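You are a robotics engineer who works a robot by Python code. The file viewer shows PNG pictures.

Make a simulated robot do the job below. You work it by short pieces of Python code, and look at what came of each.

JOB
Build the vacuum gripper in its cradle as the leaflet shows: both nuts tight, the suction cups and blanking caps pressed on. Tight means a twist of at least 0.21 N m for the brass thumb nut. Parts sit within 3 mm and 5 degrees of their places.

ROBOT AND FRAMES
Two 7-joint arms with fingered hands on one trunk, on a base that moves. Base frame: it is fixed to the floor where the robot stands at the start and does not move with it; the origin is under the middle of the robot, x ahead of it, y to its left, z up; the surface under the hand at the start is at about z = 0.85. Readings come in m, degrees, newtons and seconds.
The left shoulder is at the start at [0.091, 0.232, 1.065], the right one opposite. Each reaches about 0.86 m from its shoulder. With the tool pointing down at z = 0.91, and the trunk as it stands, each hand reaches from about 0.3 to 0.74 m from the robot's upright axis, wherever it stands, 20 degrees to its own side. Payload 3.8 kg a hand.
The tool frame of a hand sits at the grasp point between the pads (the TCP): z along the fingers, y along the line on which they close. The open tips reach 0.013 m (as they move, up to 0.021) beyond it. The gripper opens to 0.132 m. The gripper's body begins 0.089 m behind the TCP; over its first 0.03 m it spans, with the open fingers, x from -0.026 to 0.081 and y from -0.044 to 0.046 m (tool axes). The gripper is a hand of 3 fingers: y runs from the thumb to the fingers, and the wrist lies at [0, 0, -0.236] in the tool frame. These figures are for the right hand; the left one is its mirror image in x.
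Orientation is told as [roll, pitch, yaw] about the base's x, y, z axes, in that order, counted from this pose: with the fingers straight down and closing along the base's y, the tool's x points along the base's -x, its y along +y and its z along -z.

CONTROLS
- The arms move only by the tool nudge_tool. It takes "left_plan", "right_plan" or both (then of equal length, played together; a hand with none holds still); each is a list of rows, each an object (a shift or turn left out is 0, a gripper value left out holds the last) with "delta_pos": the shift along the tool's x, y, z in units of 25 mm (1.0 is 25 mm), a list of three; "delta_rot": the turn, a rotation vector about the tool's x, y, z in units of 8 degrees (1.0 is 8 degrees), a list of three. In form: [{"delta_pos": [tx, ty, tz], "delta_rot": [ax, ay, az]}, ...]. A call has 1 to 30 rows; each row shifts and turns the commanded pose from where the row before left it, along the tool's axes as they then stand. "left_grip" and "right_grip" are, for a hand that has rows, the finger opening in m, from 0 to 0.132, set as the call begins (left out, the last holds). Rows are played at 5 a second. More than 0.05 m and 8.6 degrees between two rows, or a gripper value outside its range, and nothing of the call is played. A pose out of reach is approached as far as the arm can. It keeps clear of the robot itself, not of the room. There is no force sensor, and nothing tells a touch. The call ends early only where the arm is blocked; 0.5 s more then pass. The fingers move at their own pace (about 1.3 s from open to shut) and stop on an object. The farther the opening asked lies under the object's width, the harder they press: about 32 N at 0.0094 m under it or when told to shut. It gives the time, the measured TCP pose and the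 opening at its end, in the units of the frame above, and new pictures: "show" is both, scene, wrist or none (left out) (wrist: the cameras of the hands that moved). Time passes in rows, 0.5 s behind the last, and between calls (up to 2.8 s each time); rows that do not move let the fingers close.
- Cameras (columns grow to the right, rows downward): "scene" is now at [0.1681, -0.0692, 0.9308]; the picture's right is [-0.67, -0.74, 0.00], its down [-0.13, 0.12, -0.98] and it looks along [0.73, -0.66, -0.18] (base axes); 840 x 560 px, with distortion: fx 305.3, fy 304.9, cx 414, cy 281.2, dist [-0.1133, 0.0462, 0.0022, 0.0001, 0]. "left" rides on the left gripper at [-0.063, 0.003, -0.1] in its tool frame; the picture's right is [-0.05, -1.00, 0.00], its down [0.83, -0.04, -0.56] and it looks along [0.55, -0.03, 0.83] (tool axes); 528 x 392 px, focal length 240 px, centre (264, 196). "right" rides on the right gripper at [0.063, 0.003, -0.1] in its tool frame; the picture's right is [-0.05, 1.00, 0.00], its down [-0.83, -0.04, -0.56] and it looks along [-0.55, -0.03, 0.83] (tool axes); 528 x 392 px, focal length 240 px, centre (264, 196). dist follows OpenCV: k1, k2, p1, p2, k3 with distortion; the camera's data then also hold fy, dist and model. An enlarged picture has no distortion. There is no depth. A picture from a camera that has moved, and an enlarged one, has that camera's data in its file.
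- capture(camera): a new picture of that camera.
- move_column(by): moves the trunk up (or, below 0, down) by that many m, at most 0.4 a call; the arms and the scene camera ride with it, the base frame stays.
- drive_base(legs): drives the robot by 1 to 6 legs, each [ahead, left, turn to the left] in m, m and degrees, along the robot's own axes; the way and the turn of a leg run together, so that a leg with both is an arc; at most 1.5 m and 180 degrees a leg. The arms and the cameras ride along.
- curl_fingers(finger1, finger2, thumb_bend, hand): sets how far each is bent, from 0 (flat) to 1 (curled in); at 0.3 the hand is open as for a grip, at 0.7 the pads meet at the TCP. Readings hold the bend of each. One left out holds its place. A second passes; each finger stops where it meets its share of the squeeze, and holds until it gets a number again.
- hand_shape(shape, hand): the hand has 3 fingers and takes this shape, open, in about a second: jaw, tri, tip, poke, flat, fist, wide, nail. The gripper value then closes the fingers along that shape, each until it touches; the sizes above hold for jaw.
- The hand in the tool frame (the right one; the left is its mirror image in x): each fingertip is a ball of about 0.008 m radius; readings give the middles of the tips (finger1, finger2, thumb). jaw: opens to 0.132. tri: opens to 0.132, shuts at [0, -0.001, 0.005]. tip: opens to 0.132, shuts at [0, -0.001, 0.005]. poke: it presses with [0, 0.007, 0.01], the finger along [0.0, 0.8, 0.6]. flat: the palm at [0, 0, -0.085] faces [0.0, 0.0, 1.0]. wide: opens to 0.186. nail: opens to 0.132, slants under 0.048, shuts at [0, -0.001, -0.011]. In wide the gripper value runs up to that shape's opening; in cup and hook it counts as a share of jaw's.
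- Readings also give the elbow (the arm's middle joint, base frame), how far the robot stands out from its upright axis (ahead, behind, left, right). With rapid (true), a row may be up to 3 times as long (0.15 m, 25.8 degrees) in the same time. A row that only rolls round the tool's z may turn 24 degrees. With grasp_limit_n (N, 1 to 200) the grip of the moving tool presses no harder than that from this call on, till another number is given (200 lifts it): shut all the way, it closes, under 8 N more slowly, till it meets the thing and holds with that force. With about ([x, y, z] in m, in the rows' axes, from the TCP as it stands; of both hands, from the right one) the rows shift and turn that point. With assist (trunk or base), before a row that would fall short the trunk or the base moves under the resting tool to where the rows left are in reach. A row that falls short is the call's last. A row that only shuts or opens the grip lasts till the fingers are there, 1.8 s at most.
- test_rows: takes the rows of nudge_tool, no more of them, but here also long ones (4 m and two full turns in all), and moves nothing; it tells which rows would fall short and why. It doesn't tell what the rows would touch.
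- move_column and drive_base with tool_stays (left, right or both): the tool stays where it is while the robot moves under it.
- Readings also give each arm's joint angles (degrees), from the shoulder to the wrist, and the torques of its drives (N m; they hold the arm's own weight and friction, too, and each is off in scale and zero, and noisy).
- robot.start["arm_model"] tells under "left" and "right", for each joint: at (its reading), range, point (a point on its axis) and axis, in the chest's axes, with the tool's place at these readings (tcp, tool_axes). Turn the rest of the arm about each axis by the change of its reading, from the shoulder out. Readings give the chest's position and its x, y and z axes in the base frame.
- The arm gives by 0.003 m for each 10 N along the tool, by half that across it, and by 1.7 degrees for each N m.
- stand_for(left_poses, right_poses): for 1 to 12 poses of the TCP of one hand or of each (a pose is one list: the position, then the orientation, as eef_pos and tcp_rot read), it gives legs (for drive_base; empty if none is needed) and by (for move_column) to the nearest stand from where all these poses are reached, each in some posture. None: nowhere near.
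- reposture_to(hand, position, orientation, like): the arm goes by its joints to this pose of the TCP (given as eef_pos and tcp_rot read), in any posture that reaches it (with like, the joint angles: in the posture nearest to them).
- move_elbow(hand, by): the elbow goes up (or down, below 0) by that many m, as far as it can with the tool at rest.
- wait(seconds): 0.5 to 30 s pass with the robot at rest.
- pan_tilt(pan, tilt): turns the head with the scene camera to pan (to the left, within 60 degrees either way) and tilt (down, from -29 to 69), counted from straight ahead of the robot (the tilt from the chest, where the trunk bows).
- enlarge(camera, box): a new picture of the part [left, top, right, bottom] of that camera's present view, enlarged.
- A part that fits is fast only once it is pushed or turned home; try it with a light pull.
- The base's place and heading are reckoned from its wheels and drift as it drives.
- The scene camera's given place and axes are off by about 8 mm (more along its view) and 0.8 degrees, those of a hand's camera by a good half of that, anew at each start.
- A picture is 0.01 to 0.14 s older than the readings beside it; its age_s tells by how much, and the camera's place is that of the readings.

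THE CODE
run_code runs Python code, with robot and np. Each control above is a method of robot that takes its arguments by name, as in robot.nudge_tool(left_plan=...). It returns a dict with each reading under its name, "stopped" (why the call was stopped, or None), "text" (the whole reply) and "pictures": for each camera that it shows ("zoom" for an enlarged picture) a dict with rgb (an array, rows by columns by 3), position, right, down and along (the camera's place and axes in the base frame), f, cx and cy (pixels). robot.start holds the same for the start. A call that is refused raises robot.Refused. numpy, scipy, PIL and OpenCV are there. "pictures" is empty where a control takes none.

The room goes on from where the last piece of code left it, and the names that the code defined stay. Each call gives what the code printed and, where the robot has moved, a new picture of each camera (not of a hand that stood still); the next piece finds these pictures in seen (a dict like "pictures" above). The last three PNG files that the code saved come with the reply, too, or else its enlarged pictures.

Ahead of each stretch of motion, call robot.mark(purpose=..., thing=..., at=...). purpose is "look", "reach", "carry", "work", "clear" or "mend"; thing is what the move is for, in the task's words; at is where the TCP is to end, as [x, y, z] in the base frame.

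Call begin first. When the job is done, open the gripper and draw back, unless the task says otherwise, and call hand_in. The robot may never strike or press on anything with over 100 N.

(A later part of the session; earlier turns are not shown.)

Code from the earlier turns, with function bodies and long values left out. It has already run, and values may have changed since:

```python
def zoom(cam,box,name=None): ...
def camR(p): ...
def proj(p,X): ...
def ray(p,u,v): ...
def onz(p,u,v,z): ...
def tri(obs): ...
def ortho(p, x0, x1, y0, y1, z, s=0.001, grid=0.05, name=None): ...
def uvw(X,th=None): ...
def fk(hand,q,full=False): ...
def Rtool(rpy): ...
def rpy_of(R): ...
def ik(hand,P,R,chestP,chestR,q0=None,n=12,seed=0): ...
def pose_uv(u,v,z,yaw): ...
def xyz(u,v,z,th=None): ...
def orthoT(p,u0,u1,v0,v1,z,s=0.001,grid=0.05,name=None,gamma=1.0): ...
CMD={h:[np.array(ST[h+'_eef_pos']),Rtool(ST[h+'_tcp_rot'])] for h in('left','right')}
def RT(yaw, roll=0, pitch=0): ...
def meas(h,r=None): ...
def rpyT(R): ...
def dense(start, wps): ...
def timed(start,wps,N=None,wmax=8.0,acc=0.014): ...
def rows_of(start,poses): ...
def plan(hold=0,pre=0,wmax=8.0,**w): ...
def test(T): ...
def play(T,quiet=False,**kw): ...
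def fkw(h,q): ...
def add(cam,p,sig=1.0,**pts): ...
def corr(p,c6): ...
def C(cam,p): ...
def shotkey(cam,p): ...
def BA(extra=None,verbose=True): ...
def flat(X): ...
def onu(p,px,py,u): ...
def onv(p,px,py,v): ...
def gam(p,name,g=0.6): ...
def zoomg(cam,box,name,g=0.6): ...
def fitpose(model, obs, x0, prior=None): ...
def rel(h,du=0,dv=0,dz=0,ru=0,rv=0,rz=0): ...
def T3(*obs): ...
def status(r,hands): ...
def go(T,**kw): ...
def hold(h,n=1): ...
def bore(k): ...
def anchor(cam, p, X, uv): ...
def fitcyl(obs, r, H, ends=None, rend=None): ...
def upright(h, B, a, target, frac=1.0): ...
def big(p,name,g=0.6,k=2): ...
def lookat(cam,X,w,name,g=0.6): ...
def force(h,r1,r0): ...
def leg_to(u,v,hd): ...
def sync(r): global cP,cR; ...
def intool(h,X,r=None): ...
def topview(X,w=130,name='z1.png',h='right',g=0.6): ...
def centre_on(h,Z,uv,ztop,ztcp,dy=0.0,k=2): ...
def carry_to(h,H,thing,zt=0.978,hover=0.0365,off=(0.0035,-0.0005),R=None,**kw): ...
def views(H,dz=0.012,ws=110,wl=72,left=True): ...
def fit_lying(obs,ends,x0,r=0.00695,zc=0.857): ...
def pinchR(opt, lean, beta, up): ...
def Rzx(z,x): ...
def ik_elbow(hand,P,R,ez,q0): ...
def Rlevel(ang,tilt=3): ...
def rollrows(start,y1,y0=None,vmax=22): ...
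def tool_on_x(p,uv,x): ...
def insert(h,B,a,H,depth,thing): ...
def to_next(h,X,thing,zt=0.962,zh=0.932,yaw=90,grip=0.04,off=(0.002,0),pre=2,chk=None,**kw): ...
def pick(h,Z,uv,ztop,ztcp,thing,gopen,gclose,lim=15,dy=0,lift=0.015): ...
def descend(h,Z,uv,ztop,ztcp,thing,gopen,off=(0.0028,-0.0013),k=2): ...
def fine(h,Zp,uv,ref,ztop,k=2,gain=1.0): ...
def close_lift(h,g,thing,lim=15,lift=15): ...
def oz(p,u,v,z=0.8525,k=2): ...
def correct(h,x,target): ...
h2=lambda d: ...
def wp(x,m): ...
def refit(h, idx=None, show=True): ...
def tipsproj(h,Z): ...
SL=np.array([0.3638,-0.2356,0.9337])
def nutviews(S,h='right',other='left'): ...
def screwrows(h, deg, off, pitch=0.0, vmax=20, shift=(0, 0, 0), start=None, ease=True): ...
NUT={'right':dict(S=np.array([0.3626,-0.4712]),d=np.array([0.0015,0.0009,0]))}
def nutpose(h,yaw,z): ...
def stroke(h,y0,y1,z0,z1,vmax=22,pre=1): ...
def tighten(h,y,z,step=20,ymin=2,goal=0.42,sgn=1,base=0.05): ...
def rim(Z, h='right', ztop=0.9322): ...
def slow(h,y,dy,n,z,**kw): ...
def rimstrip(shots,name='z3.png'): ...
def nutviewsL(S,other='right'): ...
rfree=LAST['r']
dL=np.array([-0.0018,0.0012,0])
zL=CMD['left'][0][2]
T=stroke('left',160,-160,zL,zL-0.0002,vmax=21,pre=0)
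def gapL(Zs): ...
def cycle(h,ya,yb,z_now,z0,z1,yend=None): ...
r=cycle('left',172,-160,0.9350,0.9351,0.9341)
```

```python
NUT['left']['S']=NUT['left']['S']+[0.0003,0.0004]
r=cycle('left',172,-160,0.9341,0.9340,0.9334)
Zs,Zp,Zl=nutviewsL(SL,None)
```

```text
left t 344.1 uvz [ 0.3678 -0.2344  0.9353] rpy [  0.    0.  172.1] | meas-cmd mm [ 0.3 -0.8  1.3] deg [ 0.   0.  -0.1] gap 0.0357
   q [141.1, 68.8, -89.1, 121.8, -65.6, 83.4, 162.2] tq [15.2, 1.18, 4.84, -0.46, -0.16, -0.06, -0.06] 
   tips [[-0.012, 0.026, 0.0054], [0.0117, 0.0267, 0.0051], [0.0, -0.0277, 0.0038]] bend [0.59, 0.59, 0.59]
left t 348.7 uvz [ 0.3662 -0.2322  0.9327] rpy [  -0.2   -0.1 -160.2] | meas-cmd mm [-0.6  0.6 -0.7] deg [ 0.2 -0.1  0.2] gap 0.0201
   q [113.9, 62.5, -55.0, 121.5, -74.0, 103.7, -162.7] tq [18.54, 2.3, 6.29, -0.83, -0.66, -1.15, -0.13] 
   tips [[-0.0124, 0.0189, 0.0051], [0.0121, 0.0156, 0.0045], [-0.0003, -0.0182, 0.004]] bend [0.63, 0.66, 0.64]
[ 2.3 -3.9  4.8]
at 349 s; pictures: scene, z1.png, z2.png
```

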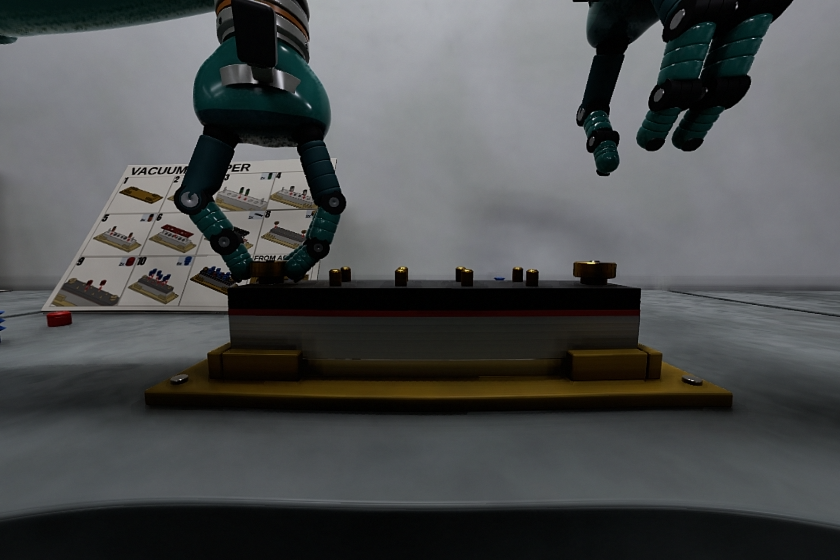

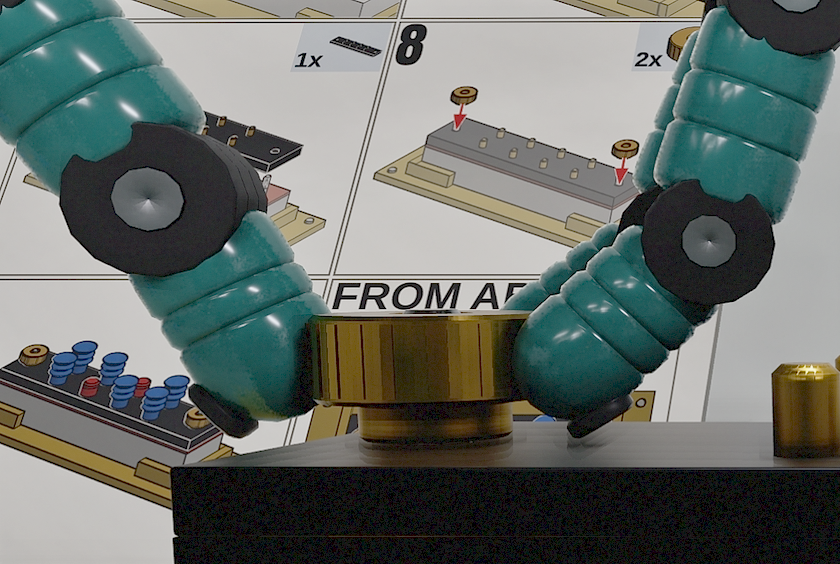

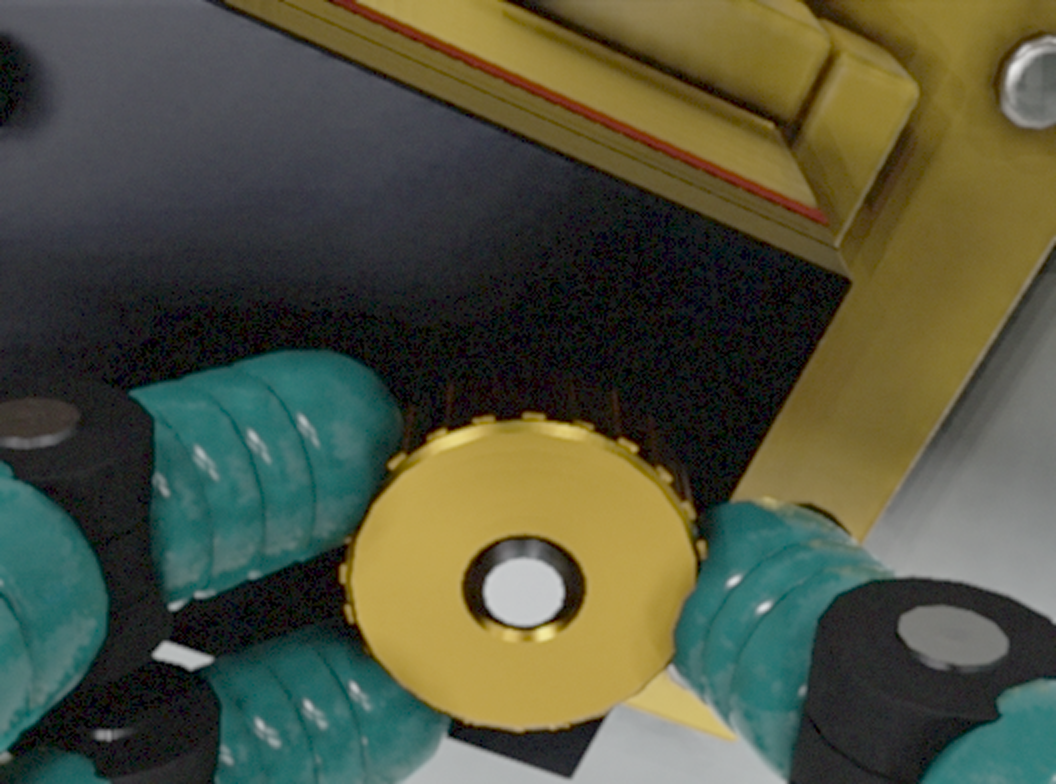

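```python
T=stroke('left',-160,172,0.9334,0.9335,vmax=23)
robot.mark(purpose='work',thing='second thumb nut',at=list(T['left'][-1][0]))
rfree=go(T,left_grip=0.036)
r=play(hold('left'),left_grip=0.016,grasp_limit_n=18)
yL=172; shots=[zoom('left',[178,90,348,216])]
for dy,n in [(6,8),(4,7),(3,7),(2.5,6),(2.5,6)]:
    yL,r=slow('left',yL,dy,n,0.9335)
    shots.append(zoom('left',[178,90,348,216]))
    if r['stopped'] or r['left_joint torques'][6]<-0.36 or r['left_finger_gap']<0.0185: break
rimstrip(shots)
Zs,Zp,Zl=nutviewsL(SL,None)
```

```text
left t 353.5 uvz [ 0.3678 -0.2323  0.9349] rpy [  0.1  -0.2 172. ] | meas-cmd mm [0.3 1.4 1.4] deg [-0.1 -0.2  0. ] gap 0.0356
   q [140.5, 68.9, -89.1, 121.6, -65.7, 83.3, 161.8] tq [16.56, 1.77, 5.13, -0.46, -0.18, -0.07, -0.08] 
   tips [[-0.0124, 0.0253, 0.0049], [0.0115, 0.0262, 0.0046], [0.0002, -0.0266, 0.004]] bend [0.59, 0.59, 0.59]
left t 354.8 uvz [ 0.3682 -0.2326  0.9347] rpy [  0.2   0.  171.7] | meas-cmd mm [0.7 1.1 1.2] deg [-0.2 -0.   0.3] gap 0.0201
   q [140.4, 68.9, -89.0, 121.6, -65.8, 83.2, 161.5] tq [15.78, 1.29, 4.82, -0.57, -0.01, 0.15, -0.12] 
   tips [[-0.0116, 0.02, 0.0053], [0.0125, 0.0142, 0.004], [0.0001, -0.0179, 0.0041]] bend [0.63, 0.67, 0.64]
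124 [  0.1  -0.1 123.7] [15.19, 1.94, 4.45, -0.63, -0.24, 0.97, -0.15] [[-0.0121, 0.0196, 0.0052], [0.0115, 0.0142, 0.0056], [0.0001, -0.0179, 0.0041]] 0.0184 z 0.9347 None
at 357 s; pictures: scene, left, z3.png, z1.png, z2.png
```

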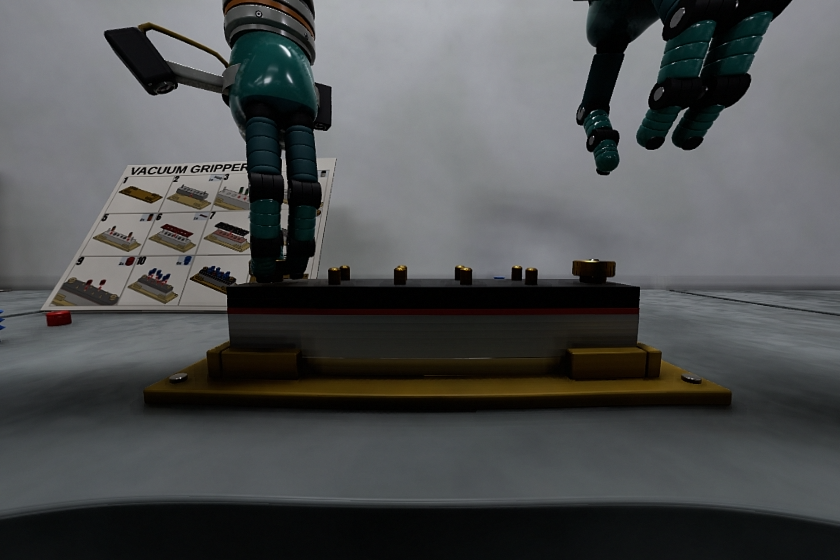

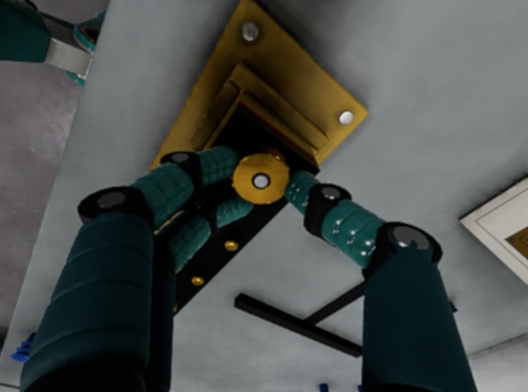

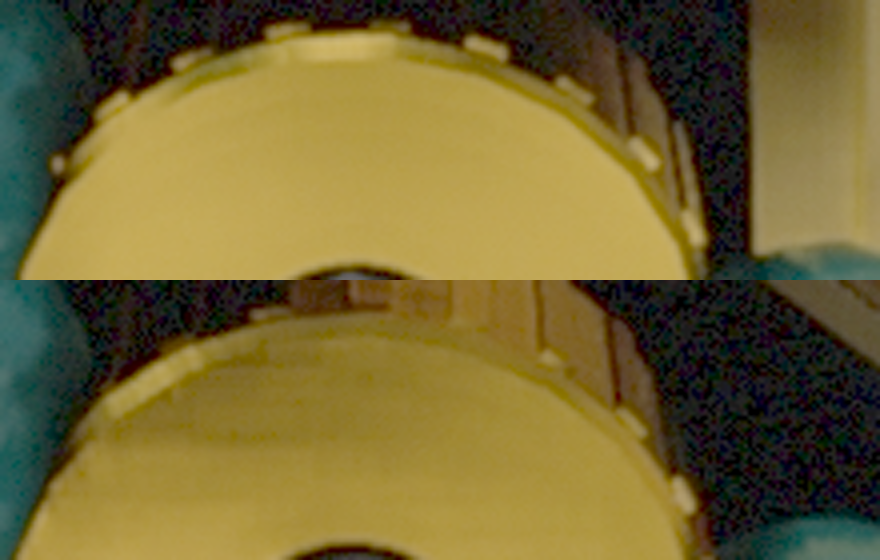

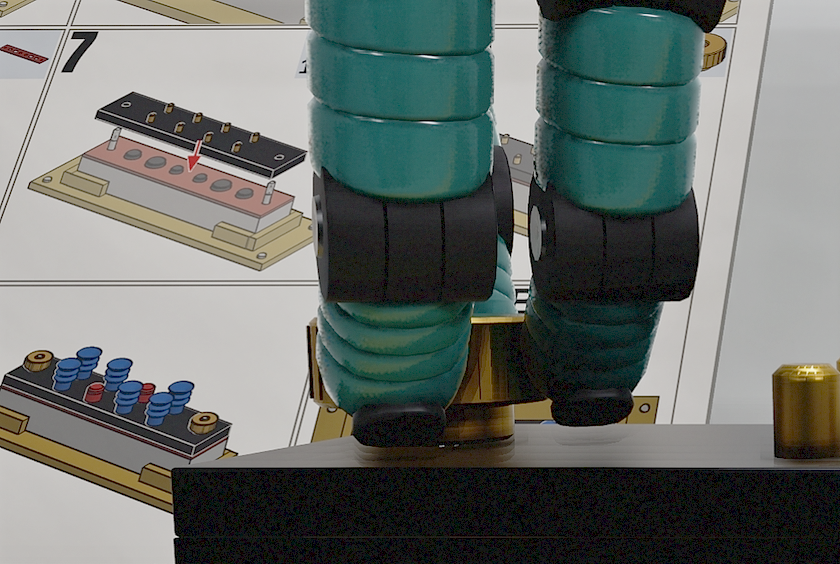

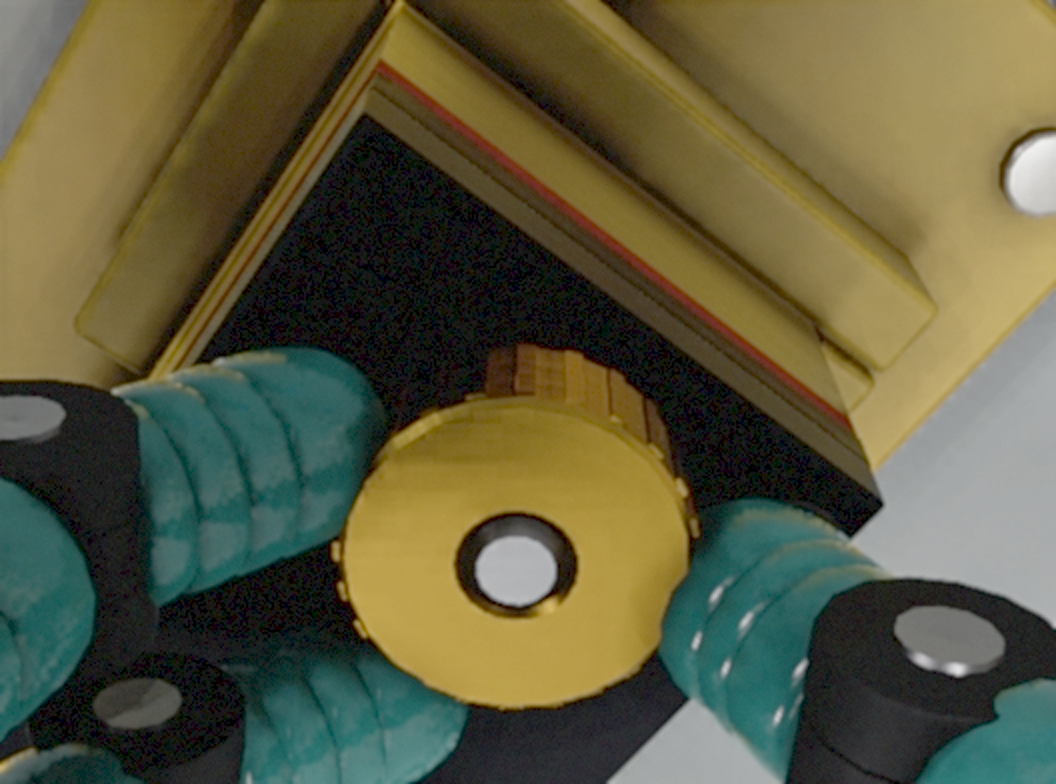

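```python
shots=[Zp]
NUT['left']['S']=NUT['left']['S']+[0,-0.0003]
for dy,n in [(4,7),(3,7),(2.5,6),(2.5,6)]:
    yL,r=slow('left',yL,dy,n,0.9333)
    shots.append(zoom('left',[178,80,348,206]))
    t=np.array(r['left_fingertips']); sep=(t[0,1]+t[1,1])/2-t[2,1]
    if r['stopped'] or r['left_joint torques'][6]<-0.36 or sep<0.031: break
rimstrip(shots)
Zs,Zp,Zl=nutviewsL(SL,None)
```

```text
96 [ 0.3  0.2 95.7] [14.9, 3.68, 4.36, -1.16, -0.49, 1.08, -0.19] [[-0.0126, 0.0209, 0.0056], [0.0115, 0.0142, 0.0056], [0.0001, -0.0179, 0.0041]] 0.0183 z 0.9344 None
75 [ 0.   0.2 74.8] [16.08, 3.96, 4.62, -1.23, -1.13, 1.09, -0.19] [[-0.0126, 0.0209, 0.0056], [0.0115, 0.0142, 0.0056], [0.0001, -0.0179, 0.0041]] 0.0183 z 0.9341 None
60.0 [ 0.3  0.6 59.9] [15.98, 3.95, 4.69, -2.62, -1.4, 1.19, -0.22] [[-0.0121, 0.0203, 0.0047], [0.0115, 0.0142, 0.0056], [0.0001, -0.0179, 0.0041]] 0.0188 z 0.9344 None
45.0 [ 0.2  0.4 44.8] [16.3, 4.46, 4.78, -1.43, -1.4, 0.48, -0.23] [[-0.0121, 0.0203, 0.0047], [0.0115, 0.0142, 0.0056], [0.0001, -0.0179, 0.0041]] 0.0188 z 0.9349 None
at 364 s; pictures: scene, left, z3.png, z1.png, z2.png
```

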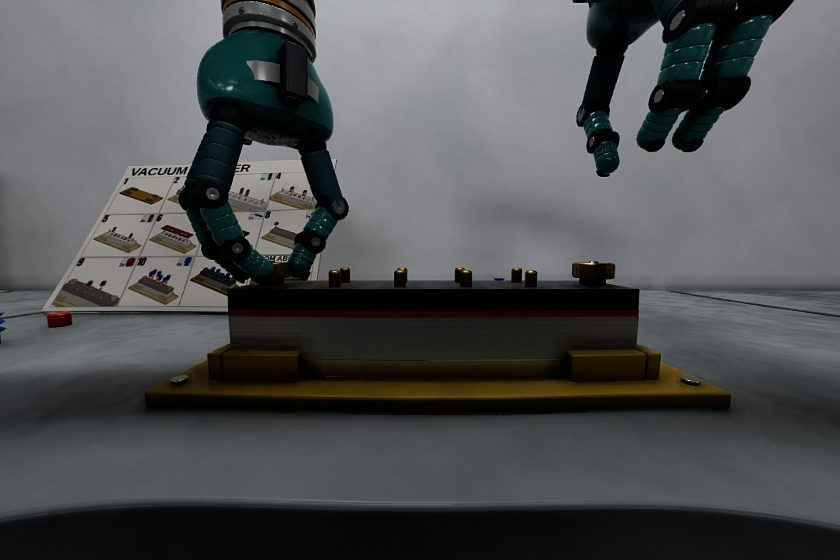

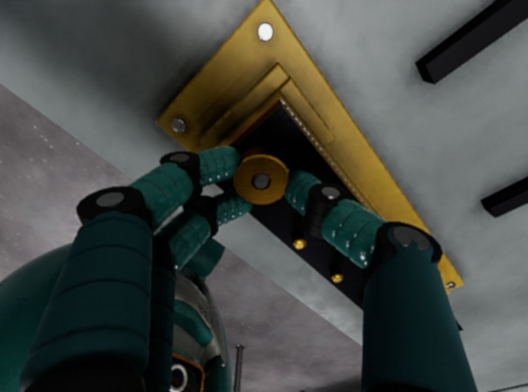

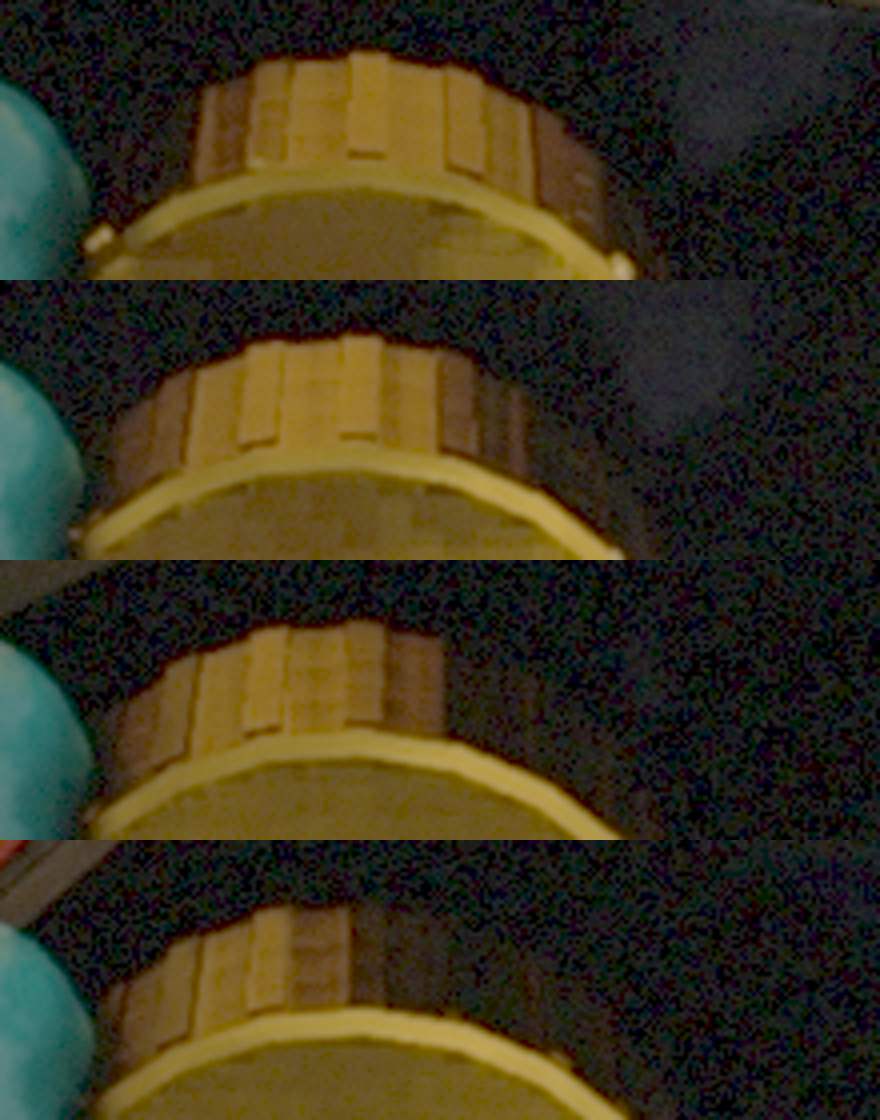

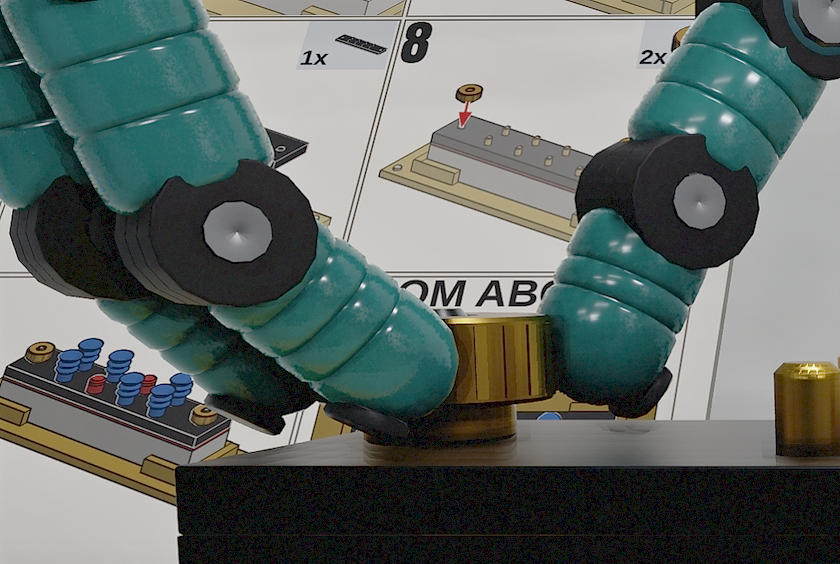

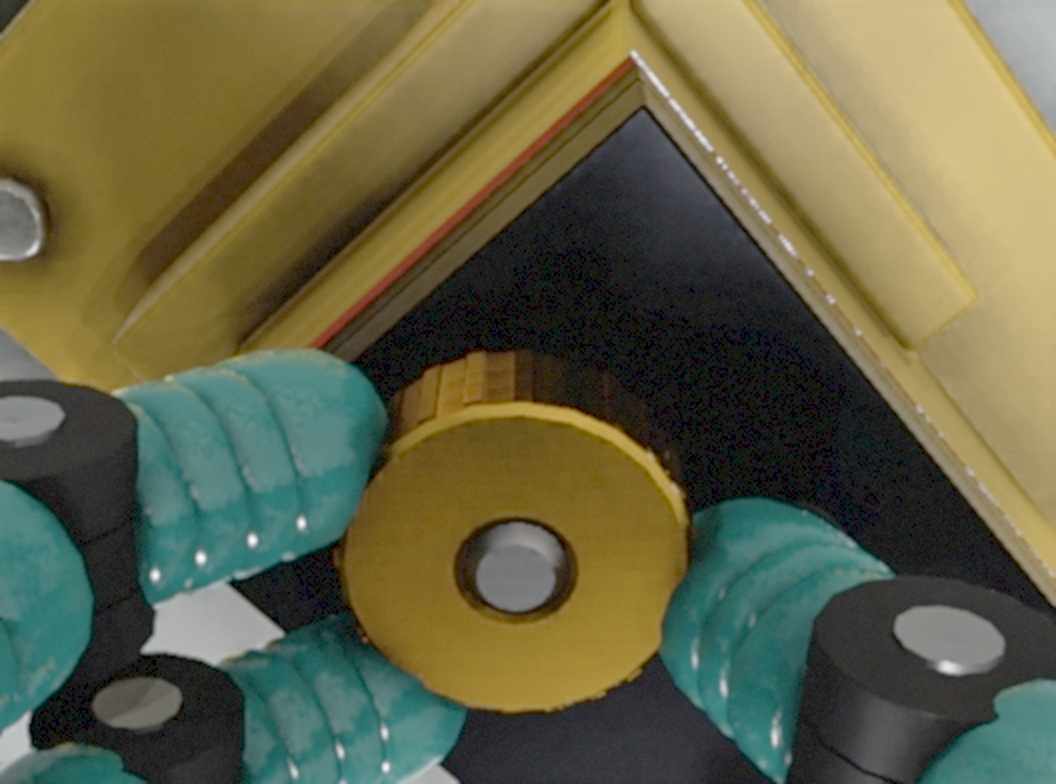

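```python
NUT['left']['d']=np.array([-0.0026,0.0012,0]); NUT['left']['S']=NUT['left']['S']+[-0.0004,0]
shots=[zoom('left',[178,80,348,206])]
for dy,n in [(3,7),(2.5,6),(2.5,6),(2.5,6)]:
    yL,r=slow('left',yL,dy,n,0.9333)
    shots.append(zoom('left',[178,80,348,206]))
    t=np.array(r['left_fingertips']); sep=(t[0,1]+t[1,1])/2-t[2,1]
    if r['stopped'] or r['left_joint torques'][6]<-0.40 or sep<0.031: break
rimstrip(shots)
Zs,Zp,Zl=nutviewsL(SL,None)
```

```text
24.0 [ 0.2  0.3 23.9] [18.09, 3.05, 5.67, -1.74, -1.43, 0.12, -0.18] [[-0.0121, 0.0203, 0.0047], [0.0115, 0.0142, 0.0056], [0.0001, -0.0179, 0.0041]] 0.0191 z 0.9354 None
9.0 [-0.1  0.2  8.9] [16.88, 3.39, 5.56, -1.9, -1.61, -0.27, -0.16] [[-0.0121, 0.0203, 0.0047], [0.0115, 0.0142, 0.0056], [0.0001, -0.0179, 0.0041]] 0.0191 z 0.9344 None
-6.0 [ 0.1  0.7 -6.3] [18.15, 2.93, 5.62, -2.43, -1.35, -0.64, -0.15] [[-0.0119, 0.0181, 0.0037], [0.0115, 0.0119, 0.0046], [-0.0002, -0.0171, 0.0028]] 0.0183 z 0.9343 None
-21.0 [  0.1   0.4 -21. ] [16.58, 2.0, 5.47, -1.0, -0.6, -0.55, -0.11] [[-0.0117, 0.0174, 0.0049], [0.0109, 0.0151, 0.0047], [0.0, -0.0162, 0.0049]] 0.0161 z 0.9338 None
at 373 s; pictures: scene, left, z3.png, z1.png, z2.png
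```

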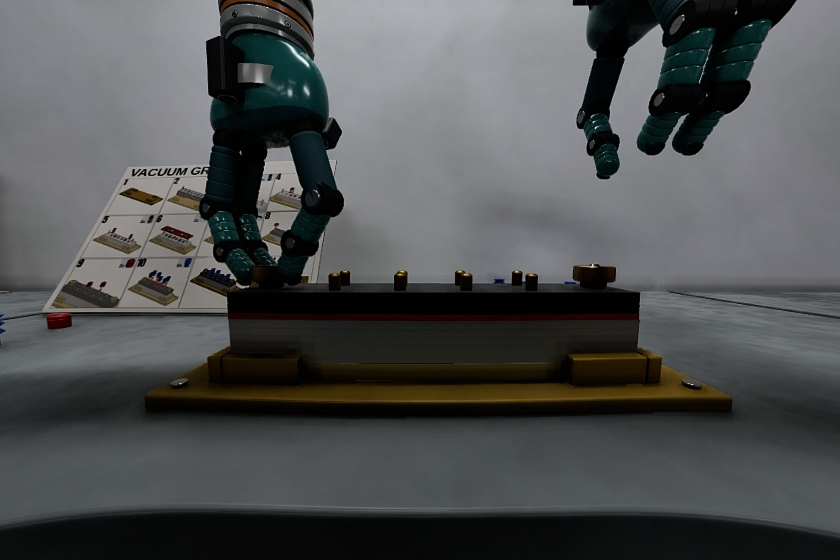

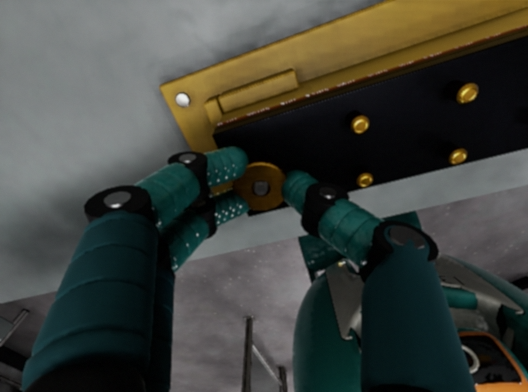

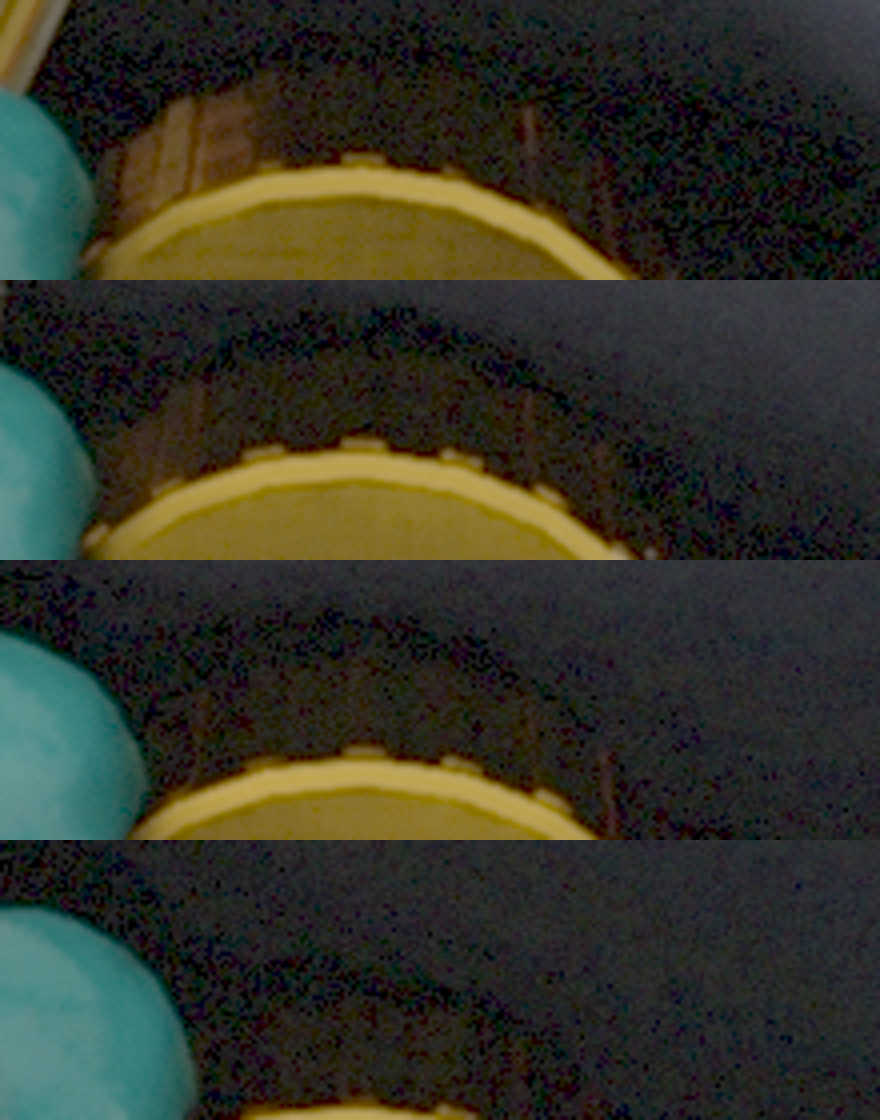

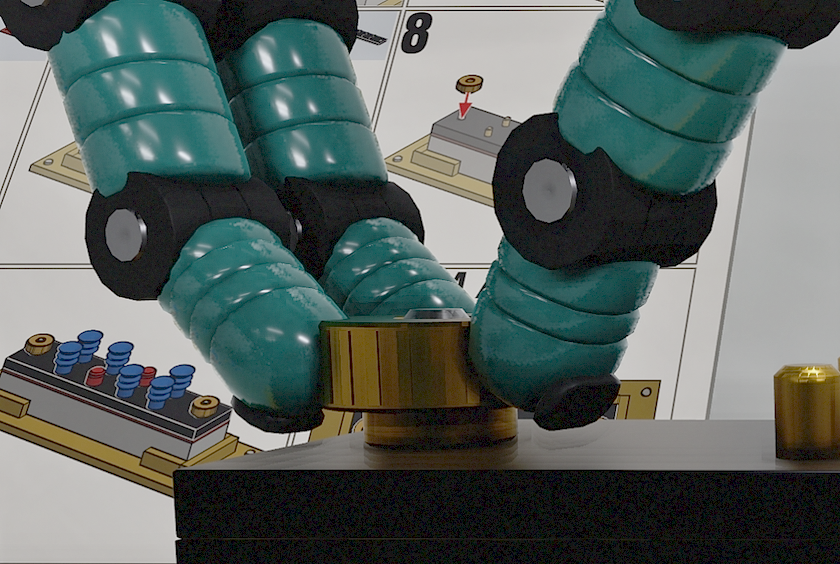

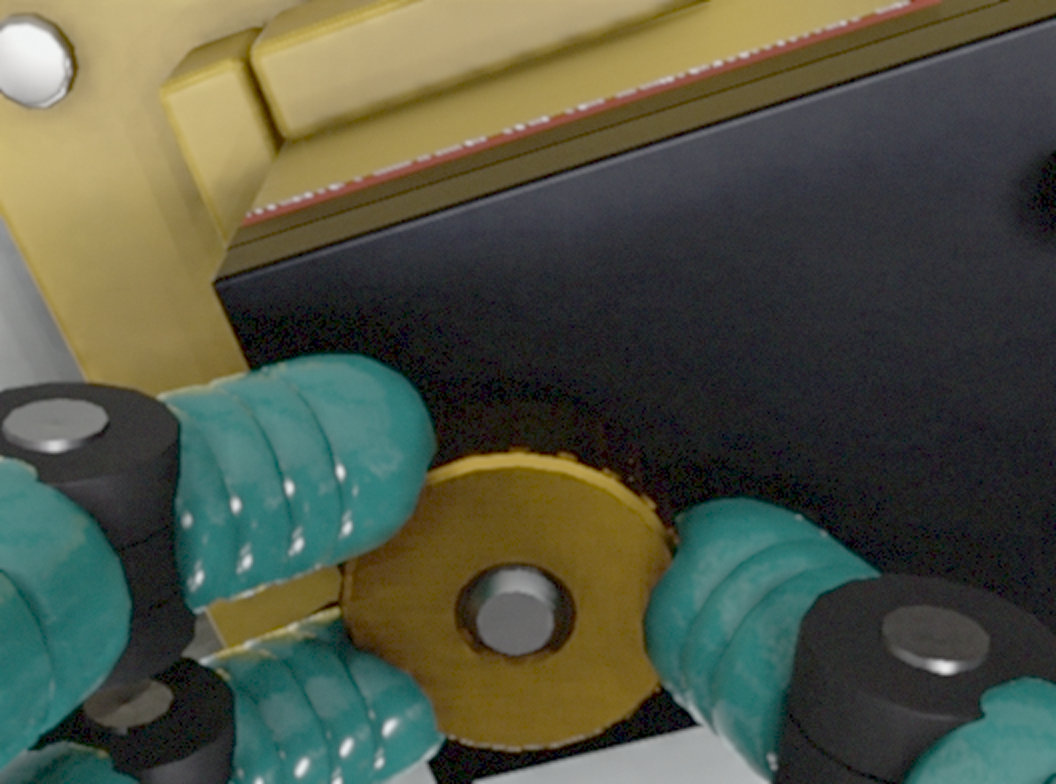

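```python
NUT['left']['d']=np.array([-0.0012,0.0015,0]); NUT['left']['S']=NUT['left']['S']+[-0.0021,0]; print(NUT['left'])
T=stroke('left',yL,130,0.9333,0.9331,vmax=22,pre=1); yL=130
robot.mark(purpose='work',thing='second thumb nut',at=list(T['left'][-1][0]))
rfree=go(T,left_grip=0.036)
Zs,Zp,Zl=nutviewsL(SL,None)
```

```text
{'S': array([ 0.363 , -0.2349]), 'd': array([-0.0012,  0.0015,  0.    ])}
left t 376.9 uvz [ 0.3669 -0.2362  0.9363] rpy [  0.3   0.1 130.2] | meas-cmd mm [ 2.  -1.4  3.2] deg [-0.3  0.1 -0.2] gap 0.0363
   q [138.0, 68.5, -84.8, 121.6, -66.1, 85.6, 121.3] tq [15.23, 1.51, 4.75, -0.8, -0.25, -0.03, -0.11] 
   tips [[-0.0128, 0.0264, 0.0054], [0.0124, 0.0263, 0.0051], [0.0005, -0.0268, 0.0034]] bend [0.59, 0.59, 0.59]
at 377 s; pictures: scene, left, z1.png, z2.png
```

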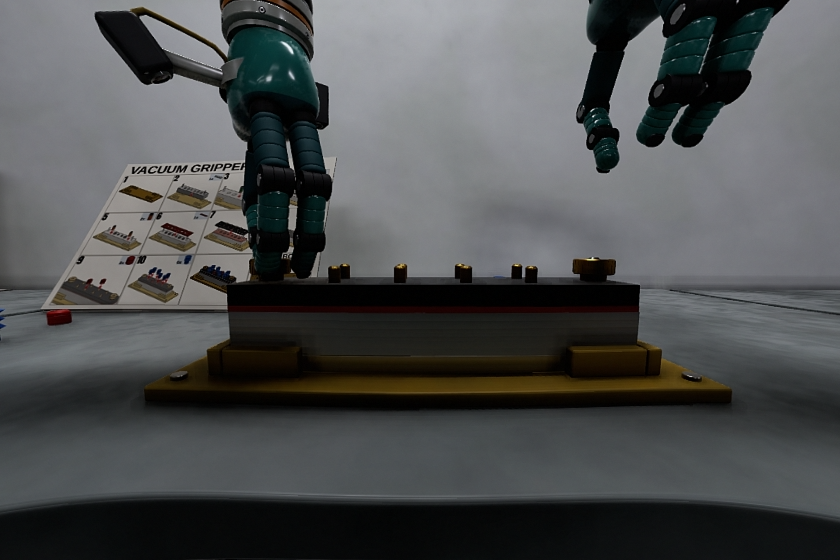

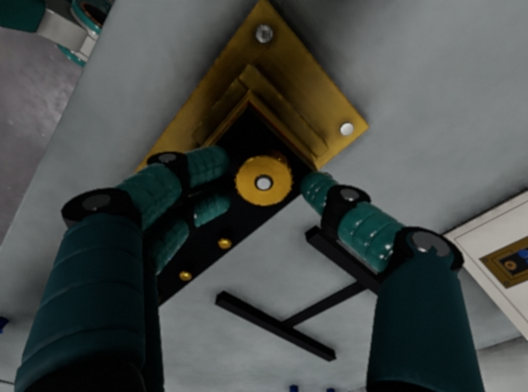

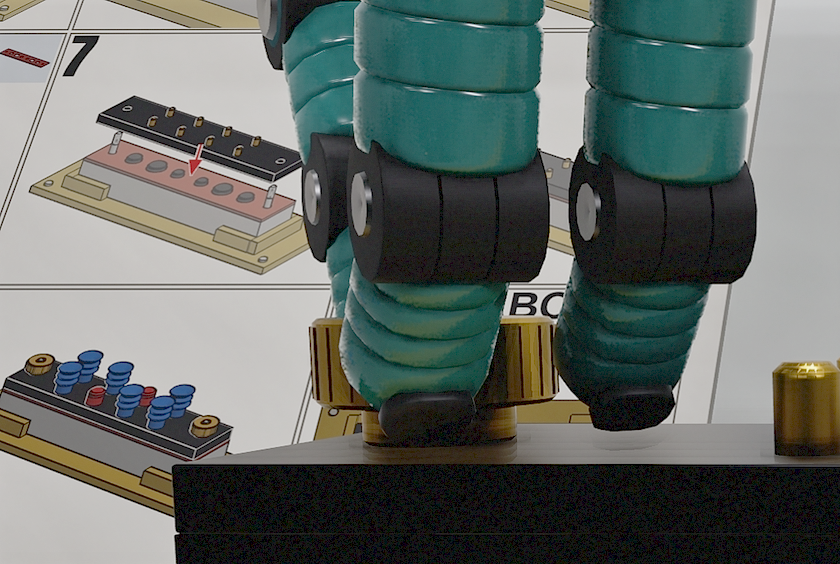

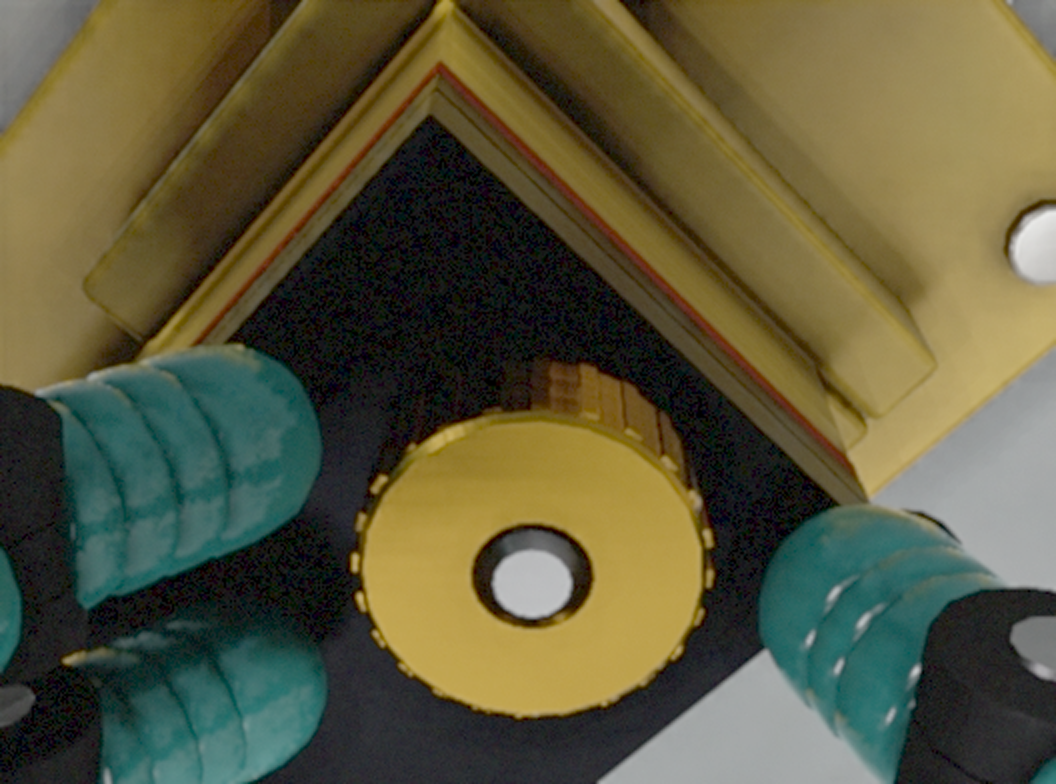

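```python
NUT['left']=dict(S=np.array([0.3627,-0.2332]),d=np.array([-0.0010,0.0013,0]))
r=play({'left':[nutpose('left',130,0.9328)]},quiet=True)
r=play(hold('left'),left_grip=0.015,grasp_limit_n=19)
shots=[zoom('left',[178,86,348,212])]
for dy,n in [(2.5,7),(2.5,7),(2.5,7)]:
    yL,r=slow('left',yL,dy,n,0.9328)
    shots.append(zoom('left',[178,86,348,212]))
    t=np.array(r['left_fingertips']); sep=(t[0,1]+t[1,1])/2-t[2,1]
    if r['stopped'] or r['left_joint torques'][6]<-0.42 or sep<0.032: break
rimstrip(shots)
Zs,Zp,Zl=nutviewsL(SL,None)
```

```text
left t 378.9 uvz [ 0.3663 -0.2345  0.9333] rpy [  0.3   0.  129.8] | meas-cmd mm [ 2.  -1.4  0.5] deg [-0.3 -0.   0.2] gap 0.0205
   q [137.8, 68.7, -84.8, 121.8, -66.2, 85.5, 121.0] tq [16.37, 1.39, 5.37, -0.38, 0.09, -0.23, -0.07] 
   tips [[-0.0117, 0.0191, 0.0046], [0.0118, 0.0159, 0.0037], [-0.0005, -0.0187, 0.0038]] bend [0.63, 0.65, 0.64]
112.5 [  0.1   0.  112.6] [15.5, -0.17, 5.11, 0.03, 0.35, -0.5, -0.09] [[-0.012, 0.0152, 0.0044], [0.012, 0.0128, 0.0035], [-0.0003, -0.0146, 0.0029]] 0.0165 z 0.9349 None
at 381 s; pictures: scene, left, z3.png, z1.png, z2.png
```

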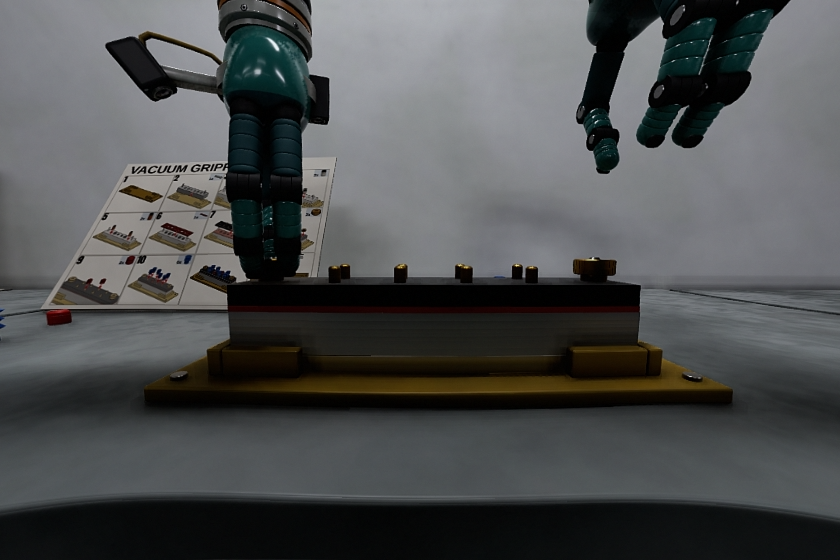

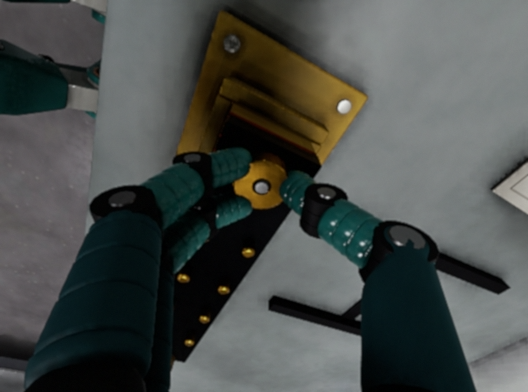

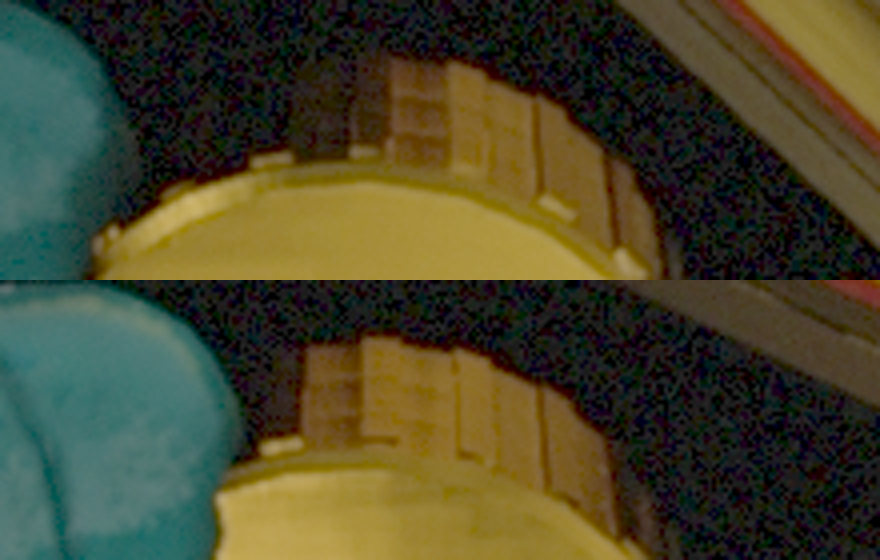

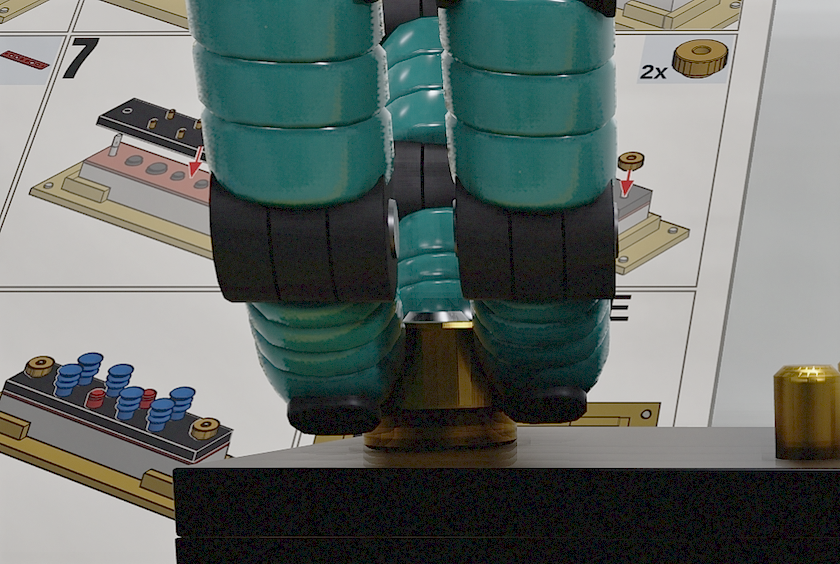

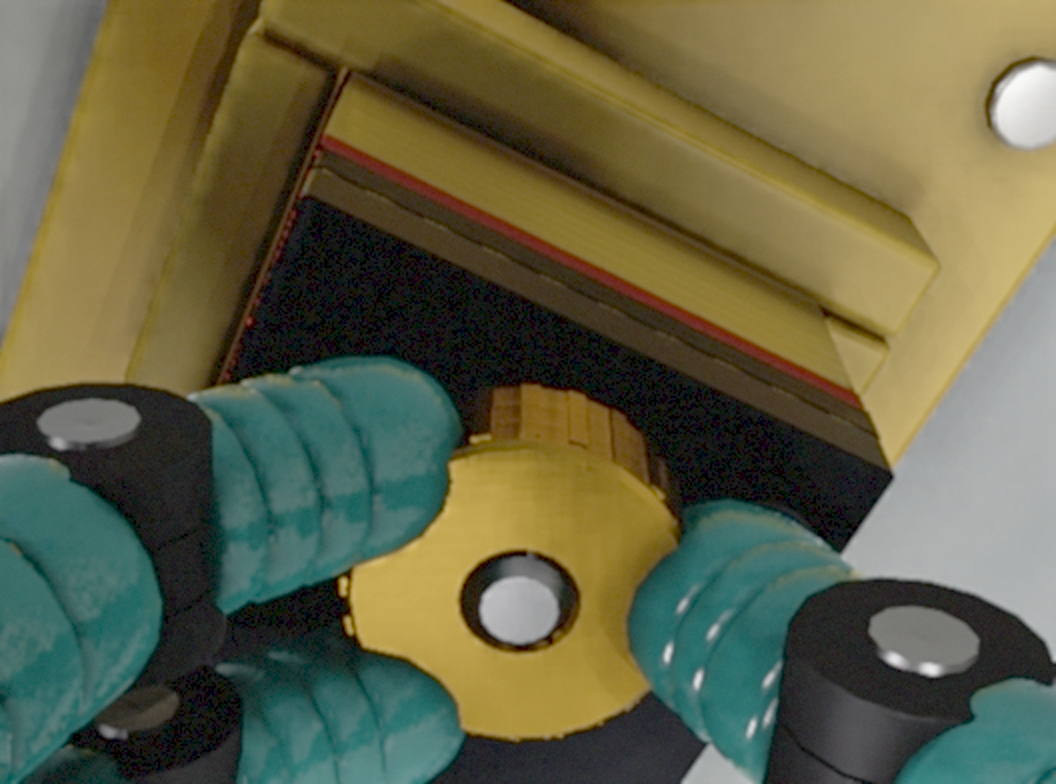

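```python
shots=shots[-1:]
for dy,n in [(1.5,4),(1.5,4)]:
    yL,r=slow('left',yL,dy,n,0.9328)
    shots.append(zoom('left',[178,86,348,212]))
rimstrip(shots)
```

```text
106.5 [  0.1   0.  106.3] [16.17, 0.93, 4.82, -0.6, 0.04, -0.31, -0.14] [[-0.012, 0.0152, 0.0044], [0.0115, 0.0142, 0.0049], [-0.0003, -0.0146, 0.0029]] 0.0161 z 0.9353 None
100.5 [  0.    0.1 100.4] [15.82, 1.44, 5.03, 0.07, 0.1, -0.15, -0.08] [[-0.012, 0.0152, 0.0044], [0.0118, 0.0148, 0.0045], [0.0, -0.0151, 0.0038]] 0.0169 z 0.9351 None
at 384 s; pictures: scene, left, z3.png
```

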